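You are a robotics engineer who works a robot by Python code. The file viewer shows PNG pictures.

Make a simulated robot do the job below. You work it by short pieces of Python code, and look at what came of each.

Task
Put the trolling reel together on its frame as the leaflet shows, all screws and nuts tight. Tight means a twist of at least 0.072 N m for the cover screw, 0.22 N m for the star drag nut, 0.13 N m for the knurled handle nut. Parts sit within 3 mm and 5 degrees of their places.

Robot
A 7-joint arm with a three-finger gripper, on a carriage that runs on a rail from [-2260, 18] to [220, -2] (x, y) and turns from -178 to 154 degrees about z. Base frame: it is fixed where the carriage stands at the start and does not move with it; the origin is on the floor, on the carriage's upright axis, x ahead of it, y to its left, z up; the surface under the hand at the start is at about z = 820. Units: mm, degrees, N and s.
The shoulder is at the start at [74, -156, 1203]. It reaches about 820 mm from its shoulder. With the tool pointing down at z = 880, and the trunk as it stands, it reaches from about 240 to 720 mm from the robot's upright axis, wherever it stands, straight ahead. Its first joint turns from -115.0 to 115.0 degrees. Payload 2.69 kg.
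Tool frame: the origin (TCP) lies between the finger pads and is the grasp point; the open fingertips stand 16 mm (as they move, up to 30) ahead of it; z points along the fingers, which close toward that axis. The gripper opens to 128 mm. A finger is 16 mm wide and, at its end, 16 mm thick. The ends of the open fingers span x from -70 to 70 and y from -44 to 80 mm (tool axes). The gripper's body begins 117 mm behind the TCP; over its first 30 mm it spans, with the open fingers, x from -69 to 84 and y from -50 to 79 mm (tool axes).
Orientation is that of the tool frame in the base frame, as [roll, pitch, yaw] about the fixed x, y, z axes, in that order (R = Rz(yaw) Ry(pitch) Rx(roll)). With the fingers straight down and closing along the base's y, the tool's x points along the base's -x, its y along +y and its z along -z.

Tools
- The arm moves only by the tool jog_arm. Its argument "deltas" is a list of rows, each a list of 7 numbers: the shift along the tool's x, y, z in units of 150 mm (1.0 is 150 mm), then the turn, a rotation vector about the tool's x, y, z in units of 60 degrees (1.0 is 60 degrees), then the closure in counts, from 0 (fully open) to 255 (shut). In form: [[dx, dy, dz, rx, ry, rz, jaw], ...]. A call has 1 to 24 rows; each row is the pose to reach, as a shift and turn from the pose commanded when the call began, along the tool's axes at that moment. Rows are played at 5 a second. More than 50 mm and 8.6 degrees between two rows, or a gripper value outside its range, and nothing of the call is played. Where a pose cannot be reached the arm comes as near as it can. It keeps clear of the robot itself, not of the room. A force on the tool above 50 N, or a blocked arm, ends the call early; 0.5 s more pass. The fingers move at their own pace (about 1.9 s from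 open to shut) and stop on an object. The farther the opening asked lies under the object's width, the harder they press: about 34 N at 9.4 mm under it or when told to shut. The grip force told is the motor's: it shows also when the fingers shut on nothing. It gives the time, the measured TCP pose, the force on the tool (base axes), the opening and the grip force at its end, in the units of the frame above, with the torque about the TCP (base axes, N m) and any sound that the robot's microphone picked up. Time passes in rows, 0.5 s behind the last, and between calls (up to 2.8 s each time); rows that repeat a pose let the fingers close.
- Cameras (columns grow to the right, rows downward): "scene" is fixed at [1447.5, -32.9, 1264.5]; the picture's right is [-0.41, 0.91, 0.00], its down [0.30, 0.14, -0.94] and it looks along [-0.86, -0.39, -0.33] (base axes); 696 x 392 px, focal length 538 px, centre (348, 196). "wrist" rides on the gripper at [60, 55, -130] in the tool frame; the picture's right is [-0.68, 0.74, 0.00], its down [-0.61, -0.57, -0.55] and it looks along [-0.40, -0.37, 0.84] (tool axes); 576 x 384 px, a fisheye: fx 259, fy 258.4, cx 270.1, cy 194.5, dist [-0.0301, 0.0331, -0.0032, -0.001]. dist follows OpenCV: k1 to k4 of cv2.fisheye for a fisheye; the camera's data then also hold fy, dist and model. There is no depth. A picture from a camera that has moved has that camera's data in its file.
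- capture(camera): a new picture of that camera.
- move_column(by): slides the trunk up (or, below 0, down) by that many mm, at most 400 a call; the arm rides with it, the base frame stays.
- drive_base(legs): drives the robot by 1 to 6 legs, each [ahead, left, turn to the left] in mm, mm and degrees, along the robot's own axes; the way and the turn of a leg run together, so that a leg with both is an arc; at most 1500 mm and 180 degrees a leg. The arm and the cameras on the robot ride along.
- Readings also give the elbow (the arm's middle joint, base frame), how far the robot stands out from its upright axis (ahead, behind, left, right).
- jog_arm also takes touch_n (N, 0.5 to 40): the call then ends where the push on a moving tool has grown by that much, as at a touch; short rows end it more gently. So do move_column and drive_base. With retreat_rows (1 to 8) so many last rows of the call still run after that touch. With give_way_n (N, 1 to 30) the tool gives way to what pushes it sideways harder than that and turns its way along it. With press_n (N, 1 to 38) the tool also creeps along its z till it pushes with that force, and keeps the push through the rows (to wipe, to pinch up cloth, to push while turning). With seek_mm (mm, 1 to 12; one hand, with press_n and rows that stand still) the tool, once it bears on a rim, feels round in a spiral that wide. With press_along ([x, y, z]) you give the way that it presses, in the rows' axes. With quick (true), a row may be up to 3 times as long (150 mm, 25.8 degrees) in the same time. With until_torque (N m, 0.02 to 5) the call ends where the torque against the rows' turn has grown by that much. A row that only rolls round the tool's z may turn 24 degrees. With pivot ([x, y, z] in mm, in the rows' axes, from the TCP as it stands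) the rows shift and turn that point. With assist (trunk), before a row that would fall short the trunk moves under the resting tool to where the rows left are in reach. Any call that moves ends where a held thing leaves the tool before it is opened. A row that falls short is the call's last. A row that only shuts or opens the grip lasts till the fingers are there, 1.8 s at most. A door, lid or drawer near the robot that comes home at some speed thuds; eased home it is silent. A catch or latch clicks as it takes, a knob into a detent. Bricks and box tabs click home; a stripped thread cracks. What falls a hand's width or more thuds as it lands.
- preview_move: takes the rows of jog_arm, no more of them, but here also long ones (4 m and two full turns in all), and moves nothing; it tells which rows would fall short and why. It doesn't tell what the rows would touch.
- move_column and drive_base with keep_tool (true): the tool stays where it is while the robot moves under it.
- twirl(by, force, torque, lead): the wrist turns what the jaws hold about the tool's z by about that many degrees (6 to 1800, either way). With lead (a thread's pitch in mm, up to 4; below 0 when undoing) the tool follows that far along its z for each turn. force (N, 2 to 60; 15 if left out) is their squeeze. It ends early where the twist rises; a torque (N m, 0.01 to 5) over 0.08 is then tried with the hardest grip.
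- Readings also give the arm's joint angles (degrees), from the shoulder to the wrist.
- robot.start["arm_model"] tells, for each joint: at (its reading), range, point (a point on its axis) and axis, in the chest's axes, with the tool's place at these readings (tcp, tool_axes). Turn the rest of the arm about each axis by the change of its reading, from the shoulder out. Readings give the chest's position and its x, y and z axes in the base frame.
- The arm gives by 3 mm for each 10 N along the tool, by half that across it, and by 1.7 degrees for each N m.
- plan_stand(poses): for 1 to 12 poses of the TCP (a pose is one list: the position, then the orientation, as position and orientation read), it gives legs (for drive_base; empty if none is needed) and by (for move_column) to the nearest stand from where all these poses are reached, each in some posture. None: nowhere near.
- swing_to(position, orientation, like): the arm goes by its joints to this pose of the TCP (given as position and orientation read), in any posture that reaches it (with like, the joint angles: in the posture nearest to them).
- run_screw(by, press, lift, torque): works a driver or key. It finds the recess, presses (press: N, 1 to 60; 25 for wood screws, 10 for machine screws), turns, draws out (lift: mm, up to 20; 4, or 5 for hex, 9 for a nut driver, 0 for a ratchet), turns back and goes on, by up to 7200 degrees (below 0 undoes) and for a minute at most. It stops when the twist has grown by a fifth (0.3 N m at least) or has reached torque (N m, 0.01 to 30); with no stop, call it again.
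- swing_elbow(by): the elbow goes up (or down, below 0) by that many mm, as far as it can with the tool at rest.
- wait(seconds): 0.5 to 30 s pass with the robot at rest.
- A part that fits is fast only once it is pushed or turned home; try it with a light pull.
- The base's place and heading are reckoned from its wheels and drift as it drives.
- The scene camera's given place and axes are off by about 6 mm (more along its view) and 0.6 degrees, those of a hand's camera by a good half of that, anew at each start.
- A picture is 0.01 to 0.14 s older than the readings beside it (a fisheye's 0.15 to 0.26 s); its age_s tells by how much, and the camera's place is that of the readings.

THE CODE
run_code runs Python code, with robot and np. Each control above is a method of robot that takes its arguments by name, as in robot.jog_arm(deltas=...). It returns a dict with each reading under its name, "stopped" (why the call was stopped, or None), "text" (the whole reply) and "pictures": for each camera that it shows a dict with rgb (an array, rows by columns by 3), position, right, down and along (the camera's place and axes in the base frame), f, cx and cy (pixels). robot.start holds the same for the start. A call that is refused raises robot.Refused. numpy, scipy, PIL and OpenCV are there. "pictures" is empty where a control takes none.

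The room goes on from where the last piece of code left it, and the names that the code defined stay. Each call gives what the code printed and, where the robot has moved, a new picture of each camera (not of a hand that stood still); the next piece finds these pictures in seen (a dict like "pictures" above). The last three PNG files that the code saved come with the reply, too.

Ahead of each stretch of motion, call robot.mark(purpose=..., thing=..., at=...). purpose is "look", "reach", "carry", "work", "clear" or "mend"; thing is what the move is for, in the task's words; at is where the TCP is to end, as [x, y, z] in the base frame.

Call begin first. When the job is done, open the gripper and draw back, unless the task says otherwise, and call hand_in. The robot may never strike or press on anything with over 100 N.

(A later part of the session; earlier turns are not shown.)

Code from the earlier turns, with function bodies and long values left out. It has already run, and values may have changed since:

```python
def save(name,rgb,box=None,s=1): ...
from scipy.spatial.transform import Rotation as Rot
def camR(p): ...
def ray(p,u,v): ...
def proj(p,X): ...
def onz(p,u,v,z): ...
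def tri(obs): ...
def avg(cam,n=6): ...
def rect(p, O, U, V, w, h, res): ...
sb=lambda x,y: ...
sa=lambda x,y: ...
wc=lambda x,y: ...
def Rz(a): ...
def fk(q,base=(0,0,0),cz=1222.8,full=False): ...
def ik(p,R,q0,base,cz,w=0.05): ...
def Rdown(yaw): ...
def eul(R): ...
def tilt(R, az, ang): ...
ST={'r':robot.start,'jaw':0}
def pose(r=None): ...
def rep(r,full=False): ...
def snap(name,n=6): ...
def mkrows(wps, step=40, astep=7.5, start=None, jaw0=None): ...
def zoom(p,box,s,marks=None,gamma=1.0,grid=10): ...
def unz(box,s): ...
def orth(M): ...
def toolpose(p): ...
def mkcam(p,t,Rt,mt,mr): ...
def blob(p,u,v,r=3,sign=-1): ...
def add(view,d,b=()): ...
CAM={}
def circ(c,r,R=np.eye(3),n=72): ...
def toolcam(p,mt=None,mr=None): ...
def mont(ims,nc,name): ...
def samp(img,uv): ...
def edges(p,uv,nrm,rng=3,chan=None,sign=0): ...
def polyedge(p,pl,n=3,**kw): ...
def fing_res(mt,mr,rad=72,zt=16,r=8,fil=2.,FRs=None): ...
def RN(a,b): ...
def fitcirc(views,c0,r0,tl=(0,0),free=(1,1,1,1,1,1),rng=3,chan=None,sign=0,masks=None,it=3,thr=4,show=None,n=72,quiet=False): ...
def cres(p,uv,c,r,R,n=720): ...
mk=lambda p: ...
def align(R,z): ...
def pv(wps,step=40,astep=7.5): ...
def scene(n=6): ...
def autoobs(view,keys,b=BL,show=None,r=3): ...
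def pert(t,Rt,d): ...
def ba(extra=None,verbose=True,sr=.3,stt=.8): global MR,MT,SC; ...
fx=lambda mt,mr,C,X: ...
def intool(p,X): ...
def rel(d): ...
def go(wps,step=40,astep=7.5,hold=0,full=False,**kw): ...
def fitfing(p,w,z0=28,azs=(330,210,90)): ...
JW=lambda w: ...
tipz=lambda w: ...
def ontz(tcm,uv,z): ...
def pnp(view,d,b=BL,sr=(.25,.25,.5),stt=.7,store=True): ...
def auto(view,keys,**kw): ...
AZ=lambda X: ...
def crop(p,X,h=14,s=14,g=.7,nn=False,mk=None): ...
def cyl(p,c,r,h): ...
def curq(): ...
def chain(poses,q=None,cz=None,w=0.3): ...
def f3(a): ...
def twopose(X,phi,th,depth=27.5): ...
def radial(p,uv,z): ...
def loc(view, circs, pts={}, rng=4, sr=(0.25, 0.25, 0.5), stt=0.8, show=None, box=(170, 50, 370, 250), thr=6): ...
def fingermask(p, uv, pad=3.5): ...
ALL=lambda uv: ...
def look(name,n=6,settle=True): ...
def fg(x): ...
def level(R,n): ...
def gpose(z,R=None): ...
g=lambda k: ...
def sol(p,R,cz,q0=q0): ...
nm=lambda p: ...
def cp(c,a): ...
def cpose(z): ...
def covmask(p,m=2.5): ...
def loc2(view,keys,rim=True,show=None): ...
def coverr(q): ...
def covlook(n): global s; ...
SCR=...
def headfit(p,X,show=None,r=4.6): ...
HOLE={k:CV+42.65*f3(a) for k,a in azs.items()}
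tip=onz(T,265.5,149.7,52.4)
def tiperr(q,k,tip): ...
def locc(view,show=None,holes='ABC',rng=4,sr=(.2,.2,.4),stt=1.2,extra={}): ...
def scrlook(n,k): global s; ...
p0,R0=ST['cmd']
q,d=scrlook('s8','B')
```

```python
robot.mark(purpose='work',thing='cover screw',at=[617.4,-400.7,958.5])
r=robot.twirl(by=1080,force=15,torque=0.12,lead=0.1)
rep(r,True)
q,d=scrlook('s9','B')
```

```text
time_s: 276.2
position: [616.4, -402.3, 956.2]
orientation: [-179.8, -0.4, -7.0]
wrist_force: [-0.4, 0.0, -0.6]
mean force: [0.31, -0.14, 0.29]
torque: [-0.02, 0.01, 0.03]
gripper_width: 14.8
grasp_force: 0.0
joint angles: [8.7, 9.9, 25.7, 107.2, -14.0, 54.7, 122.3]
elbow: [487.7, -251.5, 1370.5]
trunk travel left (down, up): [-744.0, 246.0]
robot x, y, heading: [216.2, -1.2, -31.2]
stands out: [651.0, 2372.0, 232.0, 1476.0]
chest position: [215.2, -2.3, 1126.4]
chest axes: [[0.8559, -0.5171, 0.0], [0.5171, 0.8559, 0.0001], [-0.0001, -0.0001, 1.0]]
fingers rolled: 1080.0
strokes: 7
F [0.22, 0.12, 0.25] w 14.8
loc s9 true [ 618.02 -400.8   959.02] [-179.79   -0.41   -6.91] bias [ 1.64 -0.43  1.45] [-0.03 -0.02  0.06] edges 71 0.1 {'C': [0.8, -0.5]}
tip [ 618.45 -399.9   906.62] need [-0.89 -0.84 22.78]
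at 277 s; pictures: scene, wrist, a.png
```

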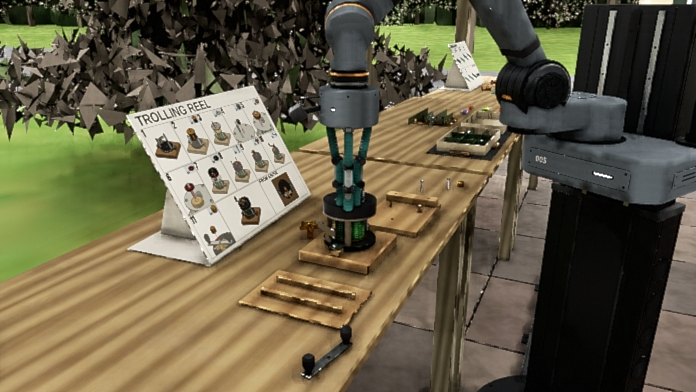

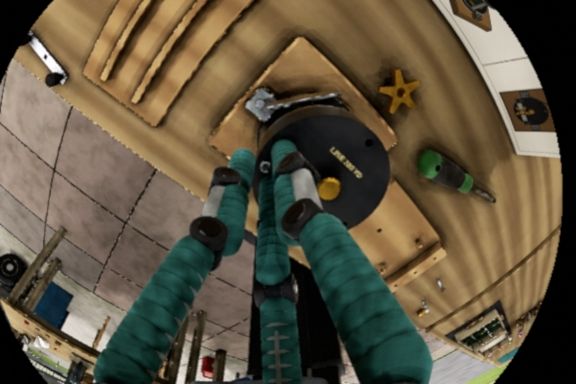

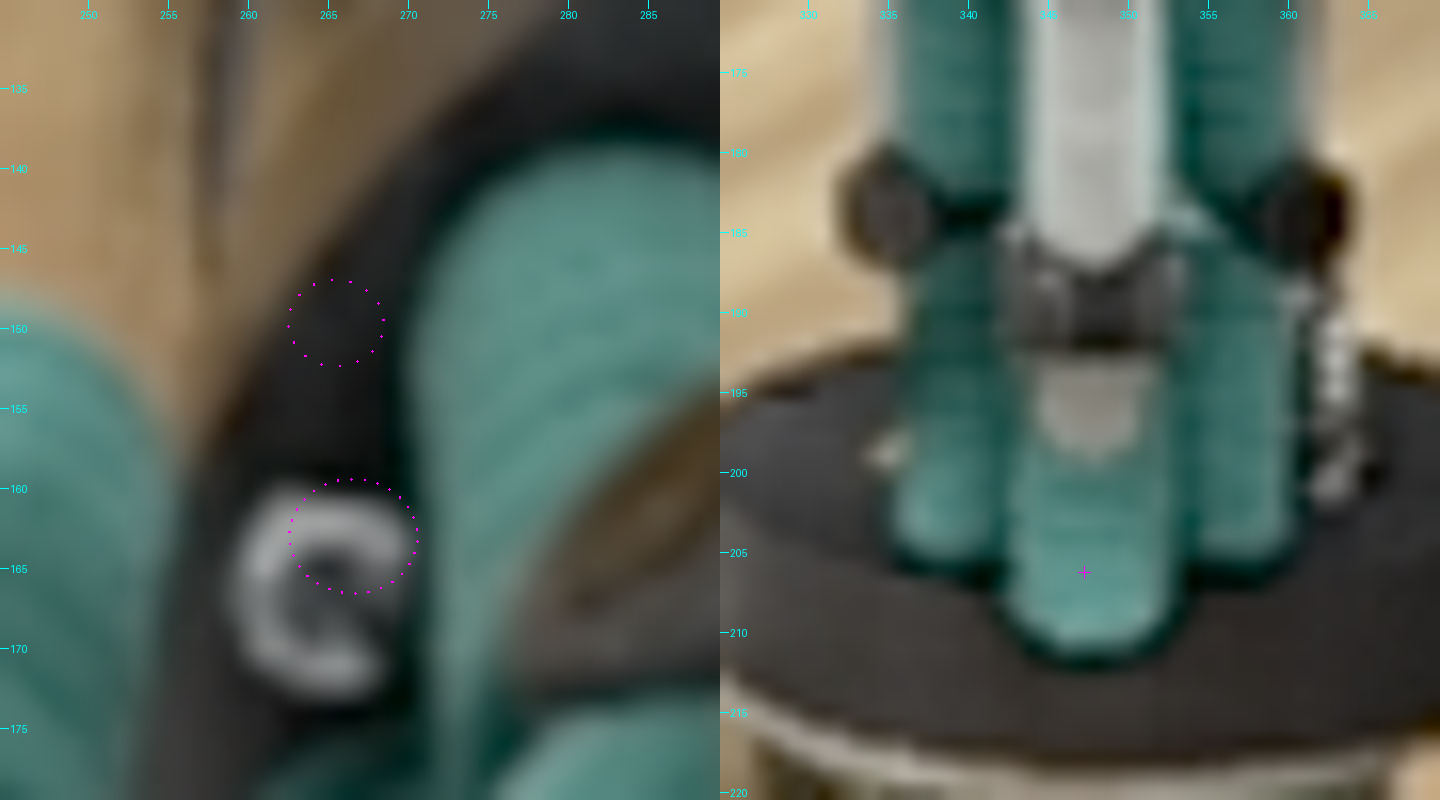

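```python
r=robot.twirl(by=1440,force=15,torque=0.12,lead=0.1)
rep(r,True)
q,d=scrlook('s10','B')
```

```text
time_s: 340.5
position: [616.9, -402.0, 956.1]
orientation: [-180.0, -0.2, -46.4]
wrist_force: [-0.5, -0.1, 0.7]
mean force: [0.19, -0.13, 1.03]
torque: [0.01, 0.0, 0.01]
gripper_width: 15.7
grasp_force: 0.0
joint angles: [-9.7, 35.2, 28.9, 101.5, -15.4, 57.7, 154.3]
elbow: [504.6, -232.4, 1363.0]
trunk travel left (down, up): [-744.0, 246.0]
robot x, y, heading: [216.2, -1.2, -31.2]
stands out: [613.0, 2372.0, 233.0, 1476.0]
chest position: [215.3, -2.1, 1126.4]
chest axes: [[0.8559, -0.5171, 0.0001], [0.5171, 0.8559, 0.0], [-0.0001, 0.0001, 1.0]]
fingers rolled: 761.0
strokes: 7
F [0.37, 0.36, 1.61] w 15.7
loc s10 true [ 618.37 -400.79  958.52] [-179.92   -0.3   -46.78] bias [1.12 0.03 1.49] [-0.   -0.15 -0.33] edges 87 0.1 {'A': [-0.1, -0.1], 'C': [0.1, 0.2]}
tip [ 619.13 -400.38  906.12] need [-1.56 -0.36 23.28]
at 341 s; pictures: scene, wrist, a.png
```

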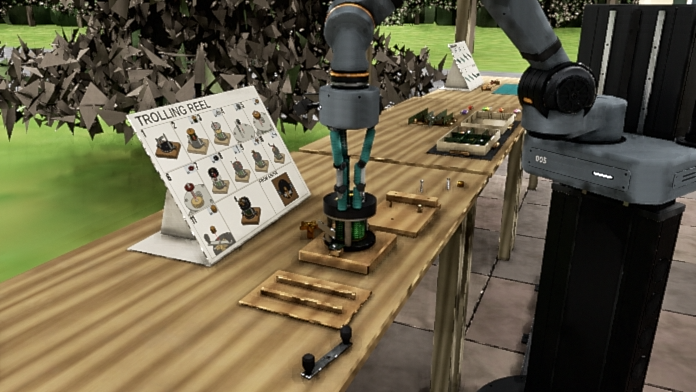

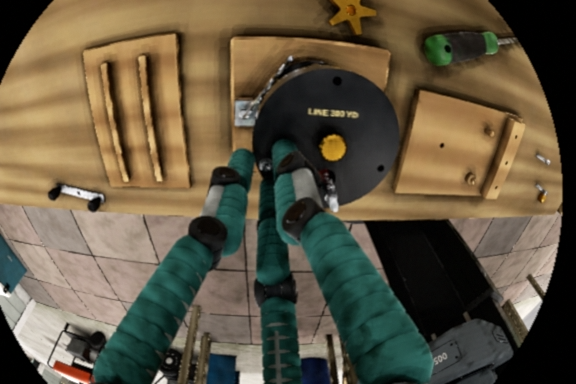

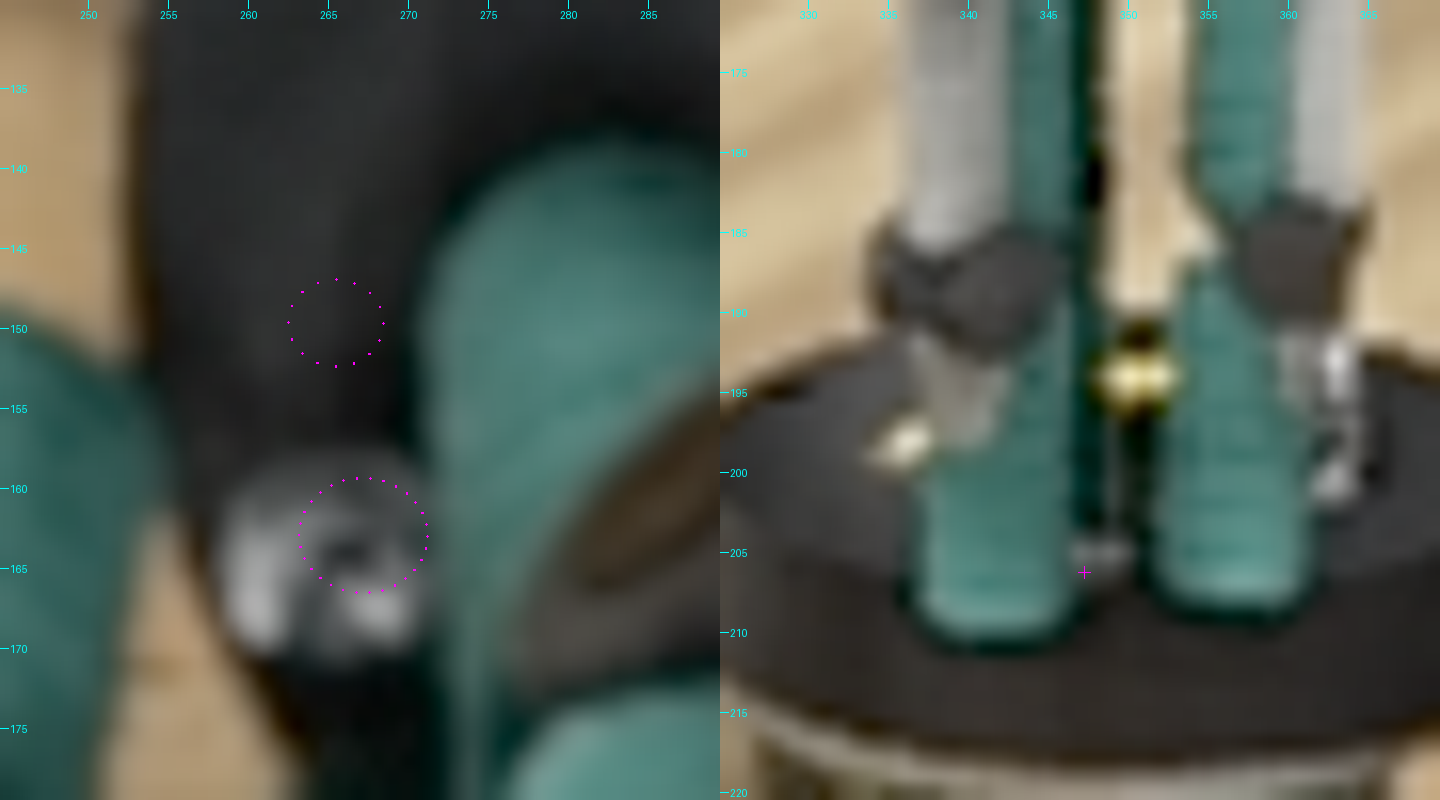

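```python
print({k:v for k,v in r.items() if k not in ('pictures',)})
```

```text
{'stopped': None, 'text': 'time_s: 340.5\nposition: [616.9, -402.0, 956.1]\norientation: [-180.0, -0.2, -46.4]\nwrist_force: [-0.5, -0.1, 0.7]\nmean force: [0.19, -0.13, 1.03]\ntorque: [0.01, 0.0, 0.01]\ngripper_width: 15.7\ngrasp_force: 0.0\njoint angles: [-9.7, 35.2, 28.9, 101.5, -15.4, 57.7, 154.3]\nelbow: [504.6, -232.4, 1363.0]\ntrunk travel left (down, up): [-744.0, 246.0]\nrobot x, y, heading: [216.2, -1.2, -31.2]\nstands out: [613.0, 2372.0, 233.0, 1476.0]\nchest position: [215.3, -2.1, 1126.4]\nchest axes: [[0.8559, -0.5171, 0.0001], [0.5171, 0.8559, 0.0], [-0.0001, 0.0001, 1.0]]\nfingers rolled: 761.0\nstrokes: 7', 'time_s': 340.5, 'position': [616.9, -402.0, 956.1], 'orientation': [-180.0, -0.2, -46.4], 'wrist_force': [-0.5, -0.1, 0.7], 'mean force': [0.19, -0.13, 1.03], 'torque': [0.01, 0.0, 0.01], 'gripper_width': 15.7, 'grasp_force': 0.0, 'joint angles': [-9.7, 35.2, 28.9, 101.5, -15.4, 57.7, 154.3], 'elbow': [504.6, -232.4, 1363.0], 'trunk travel left (down, up)': [-744.0, 246.0], 'robot x, y, heading': [216.2, -1.2, -31.2], 'stands out': [613.0, 2372.0, 233.0, 1476.0], 'chest position': [215.3, -2.1, 1126.4], 'chest axes': [[0.8559, -0.5171, 0.0001], [0.5171, 0.8559, 0.0], [-0.0001, 0.0001, 1.0]], 'fingers rolled': 761.0, 'strokes': 7}
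at 341 s; pictures: none, as the robot has not moved
```

```python
r=robot.twirl(by=360,force=20,torque=0.12,lead=0.1)
rep(r,True);print(r['stopped'])
q,d=scrlook('s11','B')
```

```text
time_s: 375.9
position: [616.8, -400.7, 958.9]
orientation: [179.9, -0.3, -51.4]
wrist_force: [0.6, -0.1, -0.3]
mean force: [-0.14, 0.18, -0.33]
torque: [-0.04, -0.03, 0.01]
gripper_width: 14.4
grasp_force: 0.0
joint angles: [-13.0, 39.7, 29.8, 99.7, -15.7, 58.7, 157.8]
elbow: [507.1, -227.3, 1359.5]
trunk travel left (down, up): [-744.0, 246.0]
robot x, y, heading: [216.2, -1.2, -31.2]
stands out: [613.0, 2372.0, 233.0, 1476.0]
chest position: [215.3, -2.2, 1126.4]
chest axes: [[0.8559, -0.5171, 0.0], [0.5171, 0.8559, 0.0], [0.0, 0.0, 1.0]]
fingers rolled: 360.0
strokes: 4
None
F [0.01, -0.11, -0.26] w 14.4
loc s11 true [ 618.53 -400.76  959.14] [-179.99   -0.32  -51.27] bias [ 0.8  -0.61  0.19] [-0.02 -0.07  0.09] edges 89 0.09 {'A': [-0.2, 0.0], 'C': [-0.1, -1.0]}
tip [ 619.28 -400.47  906.74] need [-1.72 -0.27 22.66]
at 376 s; pictures: scene, wrist, a.png
```

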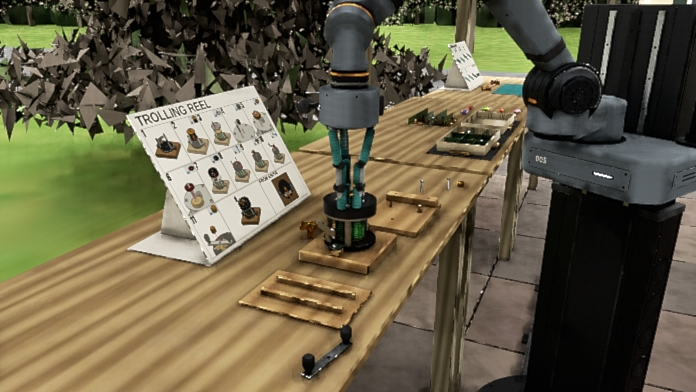

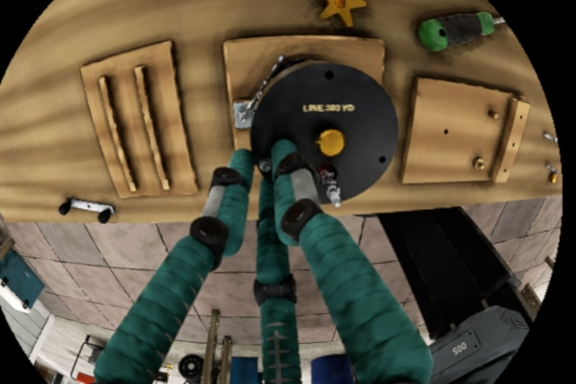

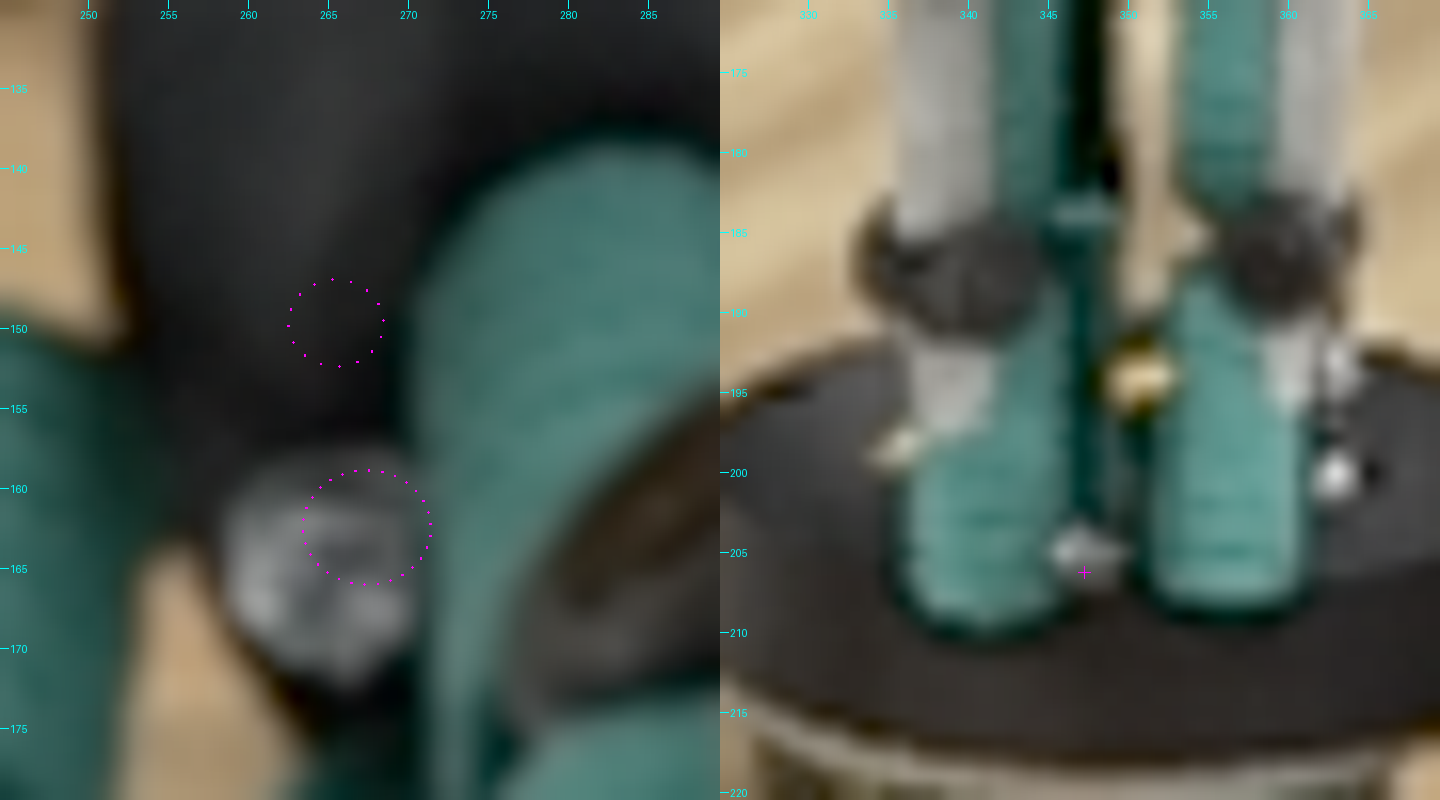

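```python
def sync():
    p,R=pose();ST['cmd']=(p,R);ST['jaw']=JW(ST['r']['gripper_width']-0.8)
def roll(deg,jaw=None,astep=20,dz=0,hold=0,**kw):
    p,R=ST['cmd'];R2=R@Rot.from_euler('z',deg/2,degrees=True).as_matrix();R3=R@Rot.from_euler('z',deg,degrees=True).as_matrix()
    return [(p+R[:,2]*dz/2,R2,jaw),(p+R[:,2]*dz,R3,jaw)]
def torq(n=12):
    T=np.array([robot.capture(camera='scene').get('torque',[np.nan]*3) for i in range(n)],float);return T.mean(0).round(3),T.std(0).round(3)
sync()
rr=robot.capture(camera='scene');print(rr['text'][:600]);print(torq())
r=go(roll(-100,JW(15)),astep=17)
r=go([(None,None,255)],hold=2)
print(torq())
q,d=scrlook('s12','B')
```

```text
taken
(array([nan, nan, nan]), array([nan, nan, nan]))
pos [616.9, -400.5, 958.6] ori [179.8, 0.2, 48.5] F [-0.6, 0.9, 0.2] T [-0.02, 0.02, -0.02] w 15.6 g 0.1 q [-0.5, 22.5, 26.8, 105.2, -15.0, 55.7, 63.7] cz 1126.4 | stopped: None
   > joints allow a turn about the tool's z of: [120.0, -250.0]
   err [ 0.2  0.2 -0.2] [ 0.01  0.09 -0.1 ]
pos [616.7, -400.8, 958.6] ori [-179.7, 0.0, 48.5] F [-0.2, 0.7, -0.1] T [0.0, 0.0, 0.05] w 8.4 g 33.5 q [-0.3, 22.3, 27.2, 104.5, -15.1, 56.7, 63.3] cz 1126.4 | stopped: None
   > mean force: [0.05, 0.46, 0.22]
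   > joints allow a turn about the tool's z of: [120.0, -250.0]
   err [ 0.  -0.1 -0.2] [ 0.5   0.33 -0.1 ]
(array([nan, nan, nan]), array([nan, nan, nan]))
F [-0.37, 0.02, 0.1] w 8.4
loc s12 true [ 618.28 -400.49  958.16] [-179.83   -0.01   48.53] bias [ 1.86 -0.43 -0.18] [-0.03 -0.1   0.04] edges 28 0.08 {}
tip [ 617.57 -399.92  905.76] need [-0.01 -0.82 23.64]
at 380 s; pictures: scene, wrist, a.png
```

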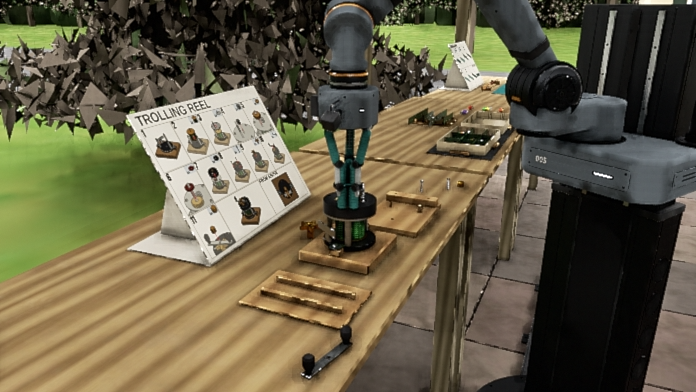

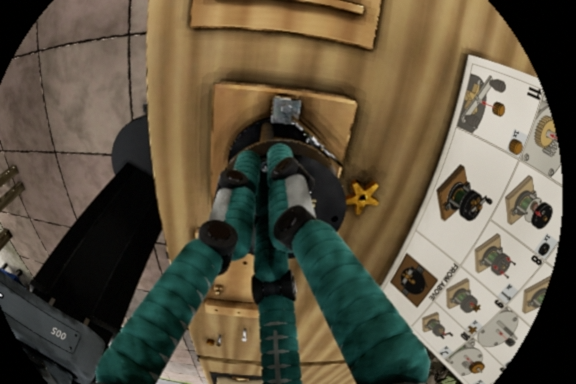

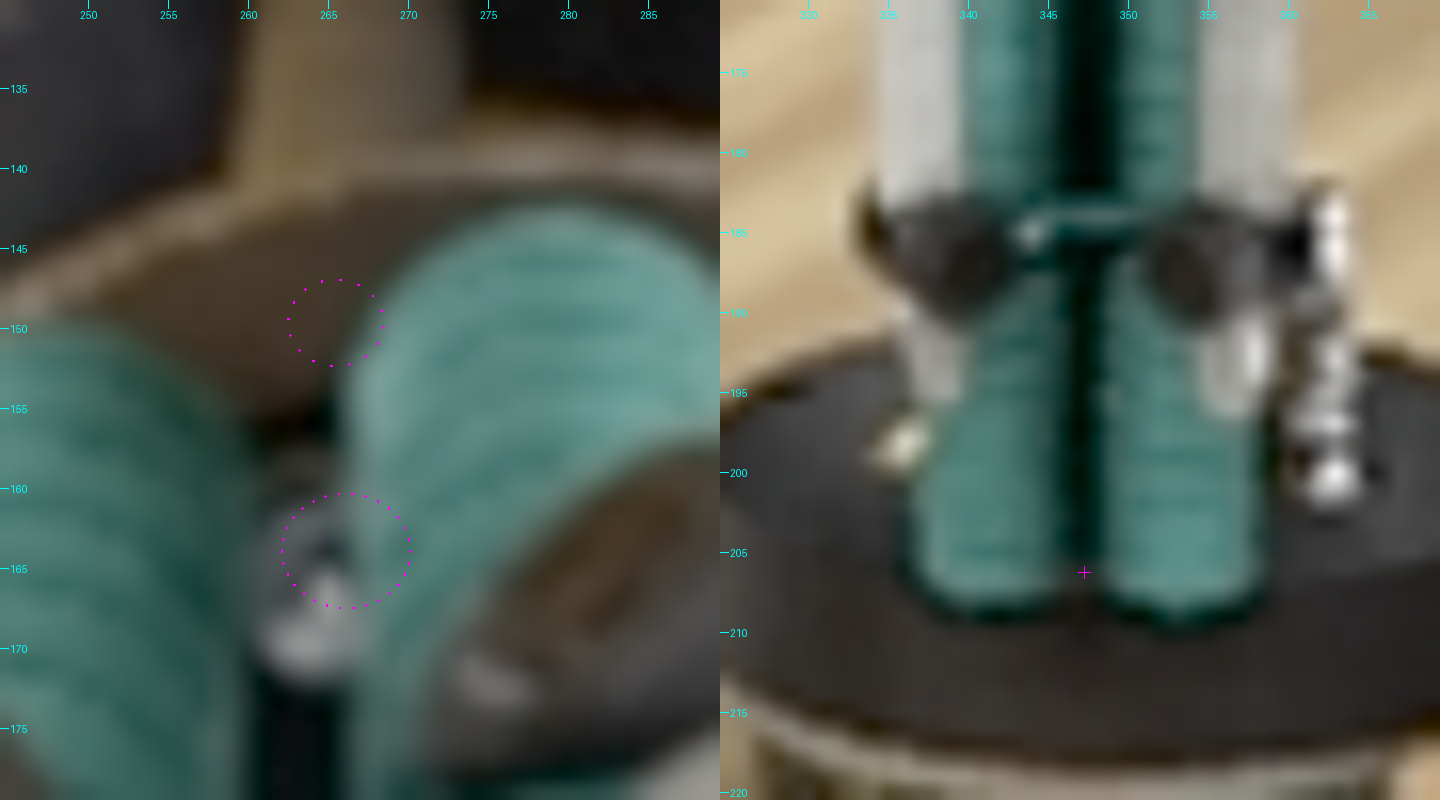

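```python
r=go(roll(96),astep=4.01,until_torque=0.11)
def torq(n=6):
    T=[]
    for i in range(n): ST['r']=robot.wait(seconds=0.5);T.append(ST['r']['torque'])
    T=np.array(T);return T.mean(0).round(3),T[:,2].tolist()
print(torq(3))
```

```text
pos [616.6, -400.9, 958.6] ori [-179.7, -0.2, 16.3] F [-1.0, 0.9, 0.6] T [-0.01, 0.01, 0.01] w 8.4 g 33.7 q [-4.5, 28.5, 28.0, 103.0, -14.9, 57.5, 93.0] cz 1126.4 | stopped: stopped in row 9: the torque grew by the amount asked; the commanded pose is now the measured one
   > joints allow a turn about the tool's z of: [90.0, -280.0]
   > stopped in row 9: the torque grew by the amount asked; the commanded pose is now the measured one
   err [0. 0. 0.] [0. 0. 0.]
(array([ 0.01, -0.06,  0.05]), [0.06, 0.05, 0.04])
at 384 s; pictures: scene, wrist
```

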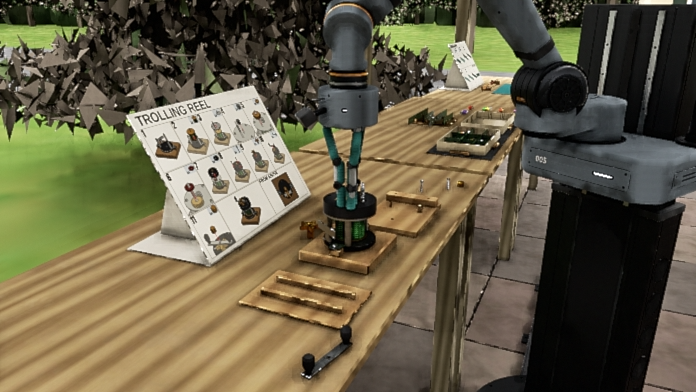

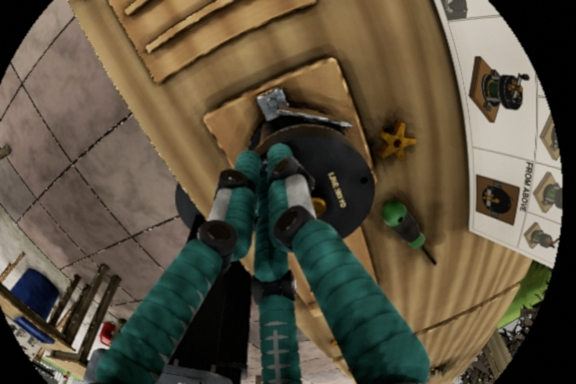

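```python
r=go(roll(12),astep=1.51,until_torque=0.13)
print(torq(4))
p=look('s13',settle=False);zoom(p,(245,145,290,185),16,[],.6,grid=5).save('a.png')
```

```text
pos [616.6, -400.8, 958.6] ori [-179.7, -0.1, 4.7] F [0.2, 1.7, 2.3] T [0.03, -0.03, 0.11] w 8.6 g 33.9 q [-6.1, 30.5, 28.5, 102.2, -15.1, 57.9, 104.0] cz 1126.4 | stopped: None
   > joints allow a turn about the tool's z of: [70.0, -290.0]
   err [0.  0.1 0. ] [-0.04  0.03  0.4 ]
(array([ 0.06, -0.01,  0.08]), [0.1, 0.09, 0.03, 0.09])
at 389 s; pictures: scene, wrist, a.png
```

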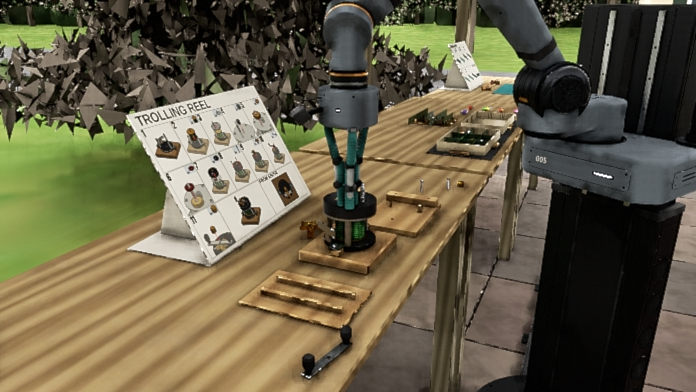

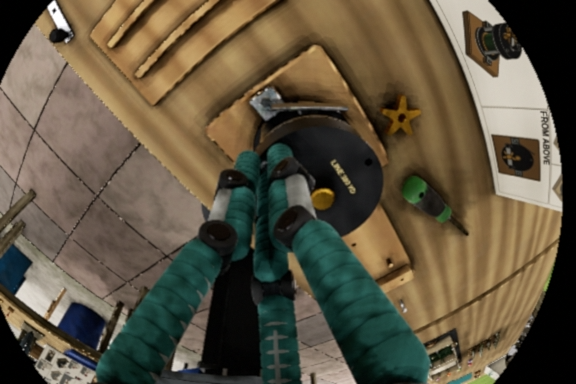

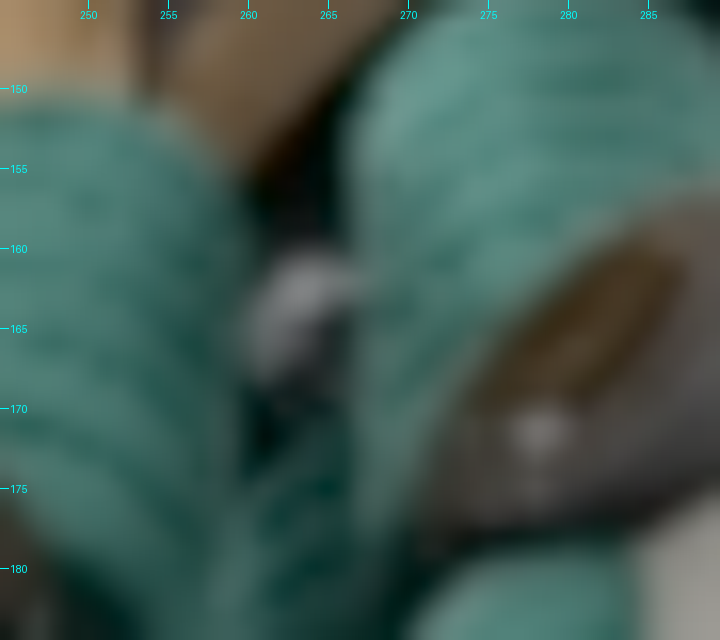

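```python
def torq(n=6):
    T=[];F=[]
    for i in range(n): ST['r']=robot.wait(seconds=0.5);T.append(ST['r']['torque']);F.append(ST['r']['mean force'])
    T=np.array(T);print('T',T.mean(0).round(3),'+-',(T.std(0)/np.sqrt(n)).round(3),'F',np.mean(F,0).round(2),T[:,2].tolist());return T.mean(0)
torq(20)
```

```text
T [ 0.04 -0.04  0.05] +- [0.01 0.01 0.01] F [0.9  2.54 2.65] [0.02, 0.05, 0.05, 0.02, 0.03, 0.04, 0.06, 0.09, 0.07, 0.04, 0.07, 0.06, 0.03, 0.06, 0.06, 0.06, 0.05, 0.03, 0.06, 0.0]
at 399 s; pictures: scene, wrist
```

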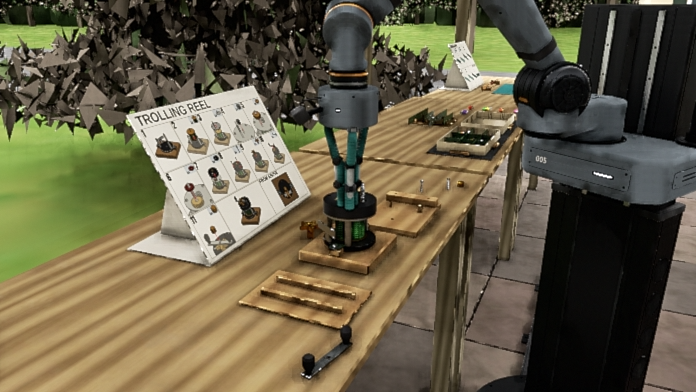

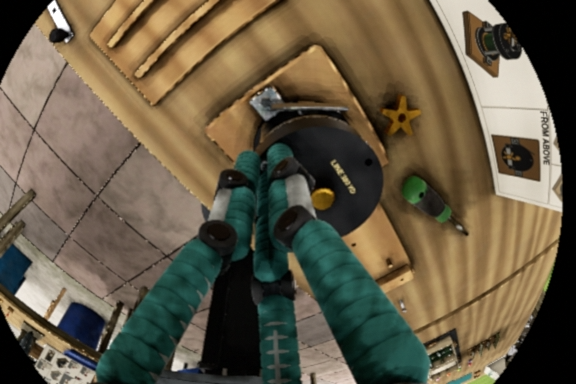

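```python
p0,R0=ST['cmd']
robot.mark(purpose='clear',thing='cover screw',at=[617,-401,1005])
r=go([(p0+[0,0,1.2],None,JW(16))],hold=0)
B=SCR['B'].copy();B[2]=849.7
wp=[(p0+[0,0,22],None,JW(20),22),(p0+[-5,0,52],Rdown(12),JW(22),35),([480,-400,1012],Rdown(55),None,45),([300,-398,975],Rdown(112),None,45),(B+[8,0,68],Rdown(148),None,45),(B+[0,0,45],Rdown(155),None,25)]
pv(wp,astep=8.3)
robot.mark(purpose='reach',thing='cover screw',at=[166.6,-395.2,895])
r=go(wp,astep=8.3)
p=look('t1')
zoom(p,(235,120,305,190),12,[proj(p,circ(B,4.6,n=30)),proj(p,B-[0,0,29.4])],.8).save('a.png')
s=scene();u,v=proj(s,B).astype(int);zoom(s,(u-25,v-35,u+25,v+20),12,[proj(s,p['t']+[0,0,-29.6])],.8).save('b.png')
```

```text
pos [616.2, -401.0, 957.5] ori [-179.7, -0.1, 4.5] F [-1.0, 0.3, 0.4] T [-0.02, 0.0, 0.04] w 16.2 g 0.1 q [-6.0, 30.6, 28.2, 102.3, -15.2, 58.0, 104.1] cz 1126.4 | stopped: None
   > joints allow a turn about the tool's z of: [70.0, -290.0]
   err [-0.4 -0.1 -2.3] [-0.04  0.03  0.2 ]
every row is in reach
pos [165.3, -398.2, 894.9] ori [179.8, 0.1, 155.1] F [0.8, 0.8, 0.0] T [-0.05, 0.03, 0.01] w 22.3 g 0.1 q [65.3, 15.4, 19.2, 144.6, -4.4, 19.0, -92.2] cz 1126.4 | stopped: None
   > joints allow a turn about the tool's z of: [280.0, -90.0]
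   err [-1.3 -3.   0.2] [ 0.14 -0.18  0.1 ]
at 405 s; pictures: scene, wrist, a.png, b.png
```

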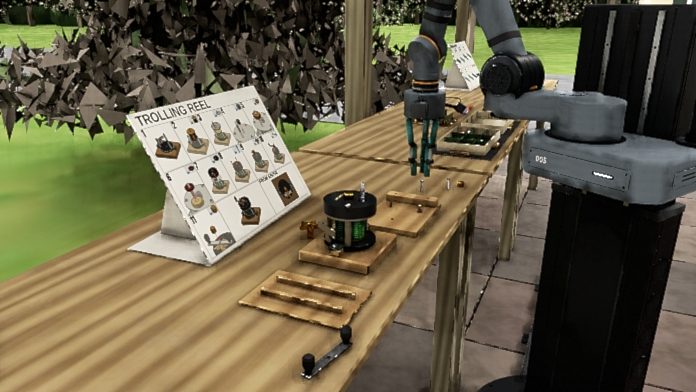

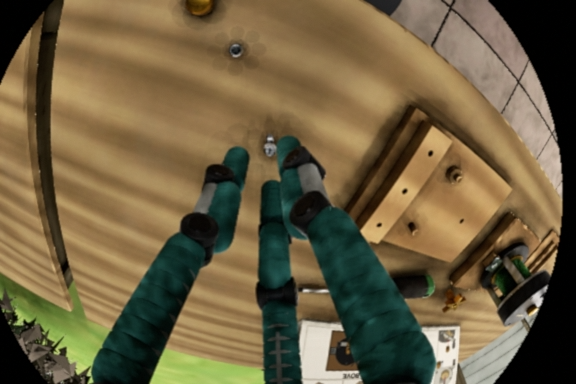

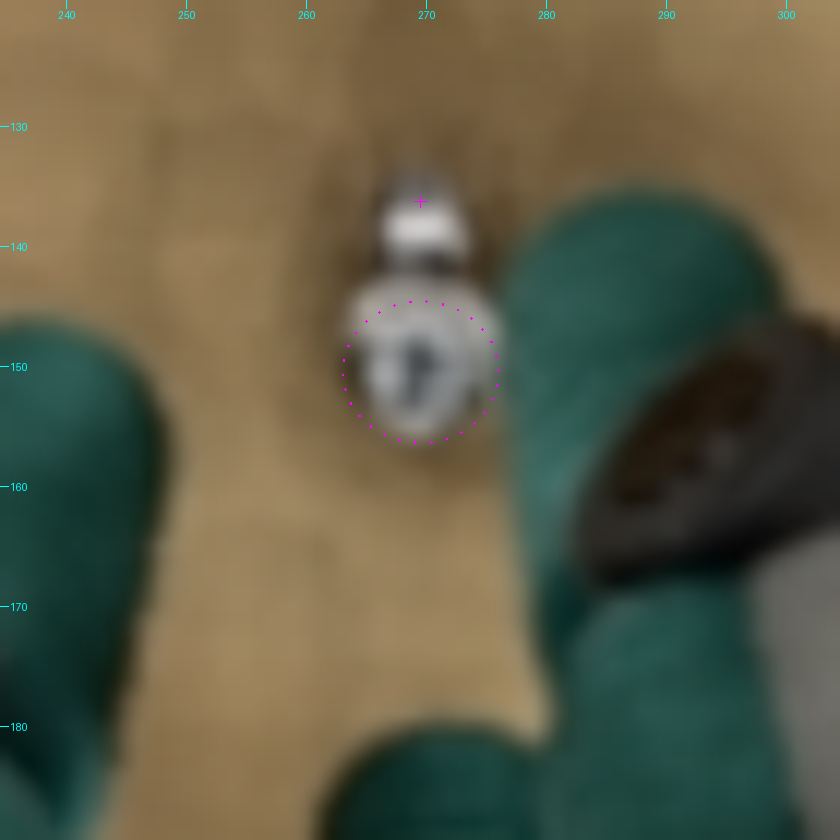

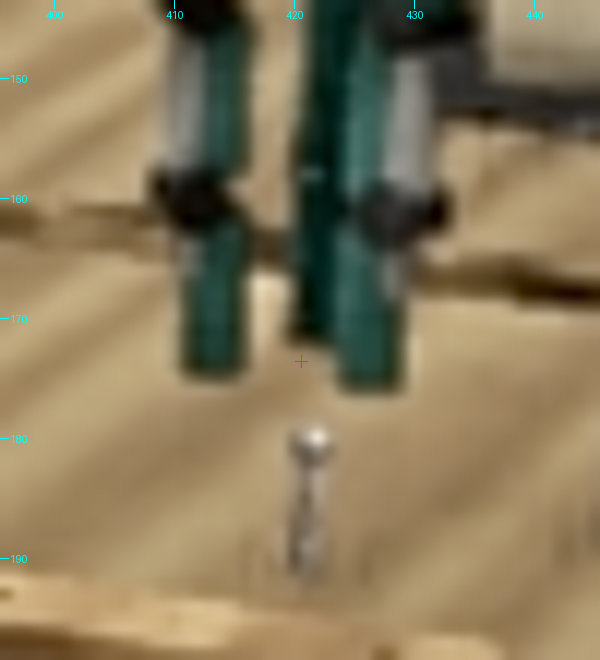

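```python
HC=np.array([-0.05,-0.5,22.8])
def headneed(p,uv,z=849.7):
    X=onz(p,*uv,z);d=X-(p['t']+p['Rtool']@HC);print('head',X.round(2),'need',d.round(2));return d
d=headneed(p,(269.7,150.0))
SCR['C']=tri([(p,235.8,50.3),(CAM['s1'],59,150),(s,447.8,177.8)])[0];print(SCR['C'],onz(p,235.8,50.3,849.7))
p0,R0=ST['cmd']
robot.mark(purpose='reach',thing='cover screw',at=[166.6,-395,873])
r=go([(p0+[d[0],d[1],-9],None,JW(21),5),(p0+d,None,JW(18),6)])
p=look('t2')
zoom(p,(245,140,290,185),16,[proj(p,circ(p['t']+p['Rtool']@HC,4.6,n=30)),proj(p,B)],.5,grid=5).save('a.png')
s=scene();u,v=proj(s,B).astype(int);zoom(s,(u-25,v-25,u+25,v+20),12,[proj(s,p['t']+[0,0,-29.3])],.8).save('b.png')
```

```text
head [ 166.51 -394.72  849.7 ] need [  1.61   3.86 -21.78]
[ 119.75 -337.74  848.86] [ 120.16 -337.55  849.7 ]
pos [168.5, -391.9, 871.4] ori [179.9, 0.1, 154.8] F [-0.6, 0.2, -1.2] T [-0.02, -0.01, -0.01] w 18.6 g 0.1 q [64.5, 16.5, 23.7, 146.9, -2.4, 11.0, -90.2] cz 1126.4 | stopped: None
   > joints allow a turn about the tool's z of: [280.0, -80.0]
   err [ 0.3 -0.6 -1.5] [ 0.05 -0.13 -0.2 ]
at 407 s; pictures: scene, wrist, a.png, b.png
```

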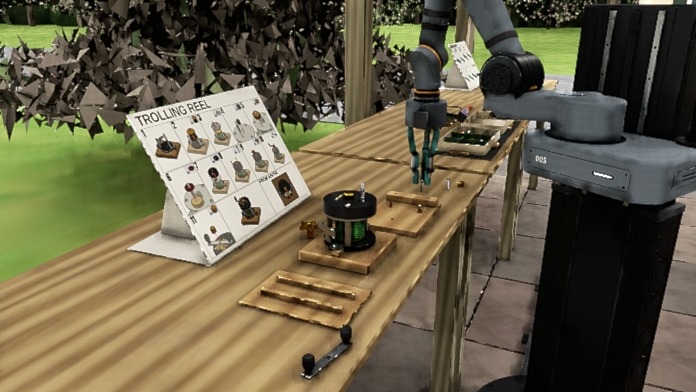

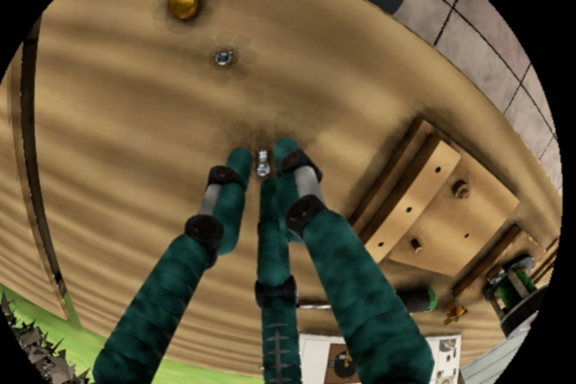

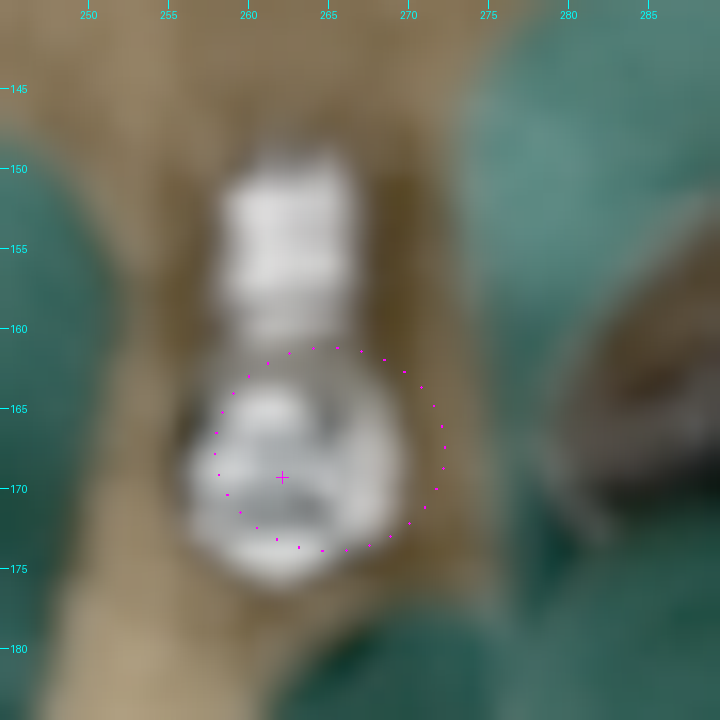

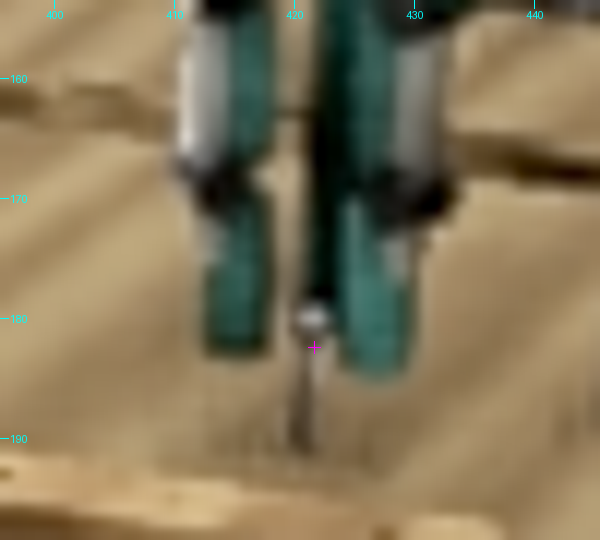

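```python
d=headneed(p,(262.6,169.3))
p0,R0=ST['cmd']
r=go([(p0+d*[.85,.85,1],None,JW(15)),(None,None,JW(15)),(None,None,JW(1.5))],hold=2)
p=look('t3');print(ST['r']['mean force'],ST['r']['gripper_width'],ST['r']['grasp_force'])
zoom(p,(245,140,290,185),16,[proj(p,p['t']+p['Rtool']@tip)],.5,grid=5).save('a.png')
s=scene();zoom(s,(u-25,v-25,u+25,v+20),12,[proj(s,p['t']+[0,0,-28.5])],.8).save('b.png')
```

```text
head [ 166.85 -395.02  849.7 ] need [-1.18 -1.37  0.69]
pos [167.8, -394.2, 872.4] ori [180.0, 0.1, 154.8] F [0.4, 0.5, 0.4] T [-0.01, 0.01, 0.03] w 9.0 g 33.3 q [64.8, 16.4, 23.6, 146.5, -2.4, 11.6, -90.6] cz 1126.4 | stopped: None
   > mean force: [-0.09, -0.04, 0.21]
   > joints allow a turn about the tool's z of: [280.0, -80.0]
   err [ 0.6 -1.7 -1.2] [-0.04 -0.09 -0.2 ]
[0.09, 0.02, 0.37] 9.0 33.7
at 409 s; pictures: scene, wrist, a.png, b.png
```

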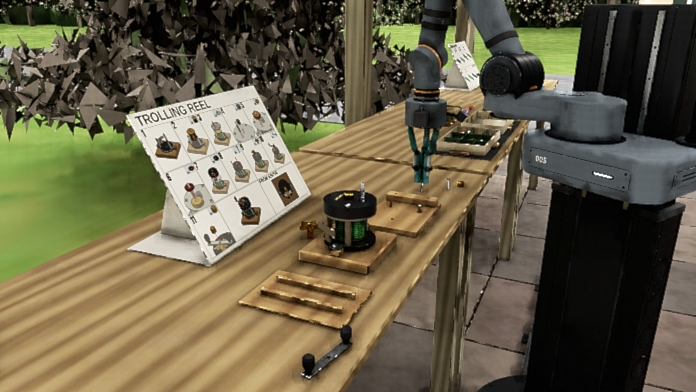

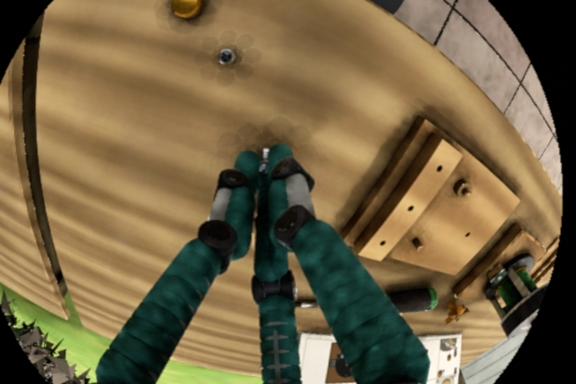

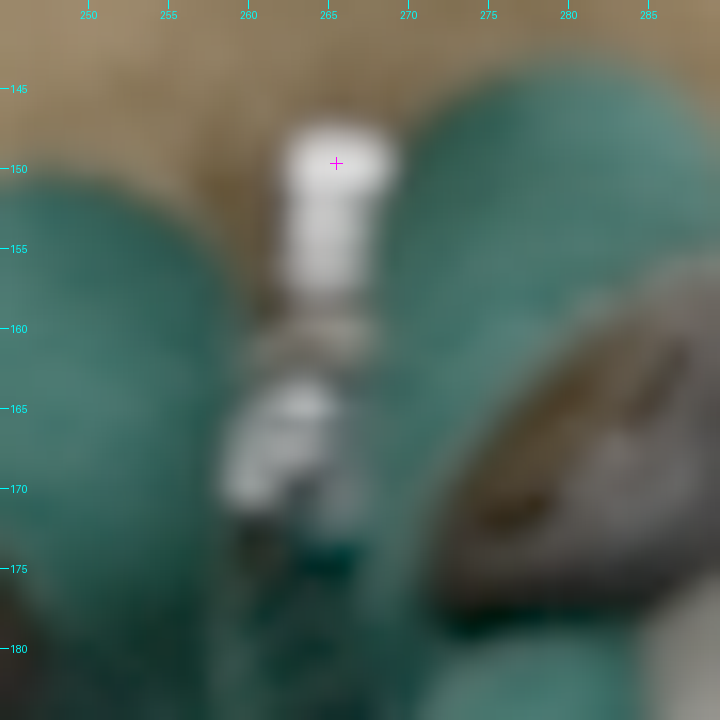

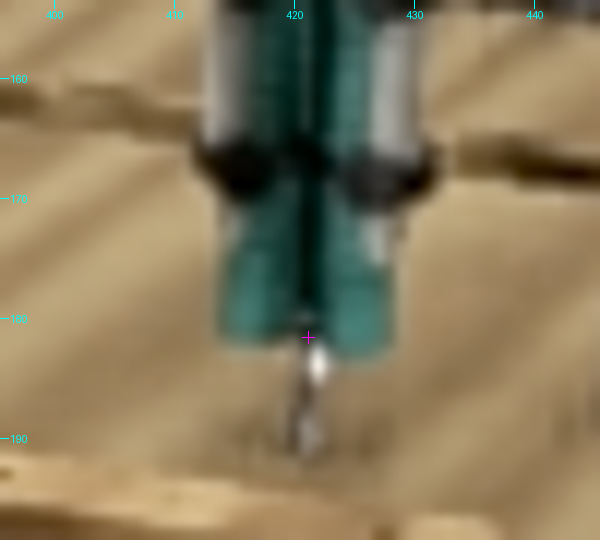

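```python
robot.mark(purpose='carry',thing='cover screw',at=[576.7,-457.4,960])
p0,R0=ST['cmd'];Hh=HOLE['C'];Rs=Rdown(275)
end=Hh+[0,0,58]-Rs@[tip[0],tip[1],0]-[1.0,0,0]
wp=[(p0+[0,0,15],None,None,15),([200,-400,930],Rdown(168),None),([350,-422,985],Rdown(210),None,45),([520,-450,1003],Rdown(258),None,45),(end+[-8,1,6],Rdown(272),None,30),(end,Rs,None,6)]
pv(wp,astep=8.3)
r=go(wp,astep=8.3)
q,d=scrlook('t4','C')
```

```text
every row is in reach
pos [575.4, -455.6, 986.7] ori [-179.8, 0.0, -85.1] F [0.2, -0.3, 0.4] T [0.02, 0.02, 0.0] w 9.0 g 33.7 q [36.2, -18.7, 26.6, 97.4, -17.6, 65.6, -161.5] cz 1126.3 | stopped: None
   > joints allow a turn about the tool's z of: [360.0, -10.0]
   err [ 0.4  2.  -0.7] [ 0.02 -0.2  -0.1 ]
F [-0.13, -0.1, 0.16] w 9.0
loc t4 true [ 575.85 -457.41  988.01] [-179.72    0.03  -85.31] bias [ 0.62 -1.15  0.46] [-0.03 -0.05 -0.1 ] edges 58 0.11 {'A': [-0.0, 0.0]}
tip [ 576.85 -457.24  935.61] need [-0.1  -0.21 -6.21]
at 414 s; pictures: scene, wrist, a.png
```

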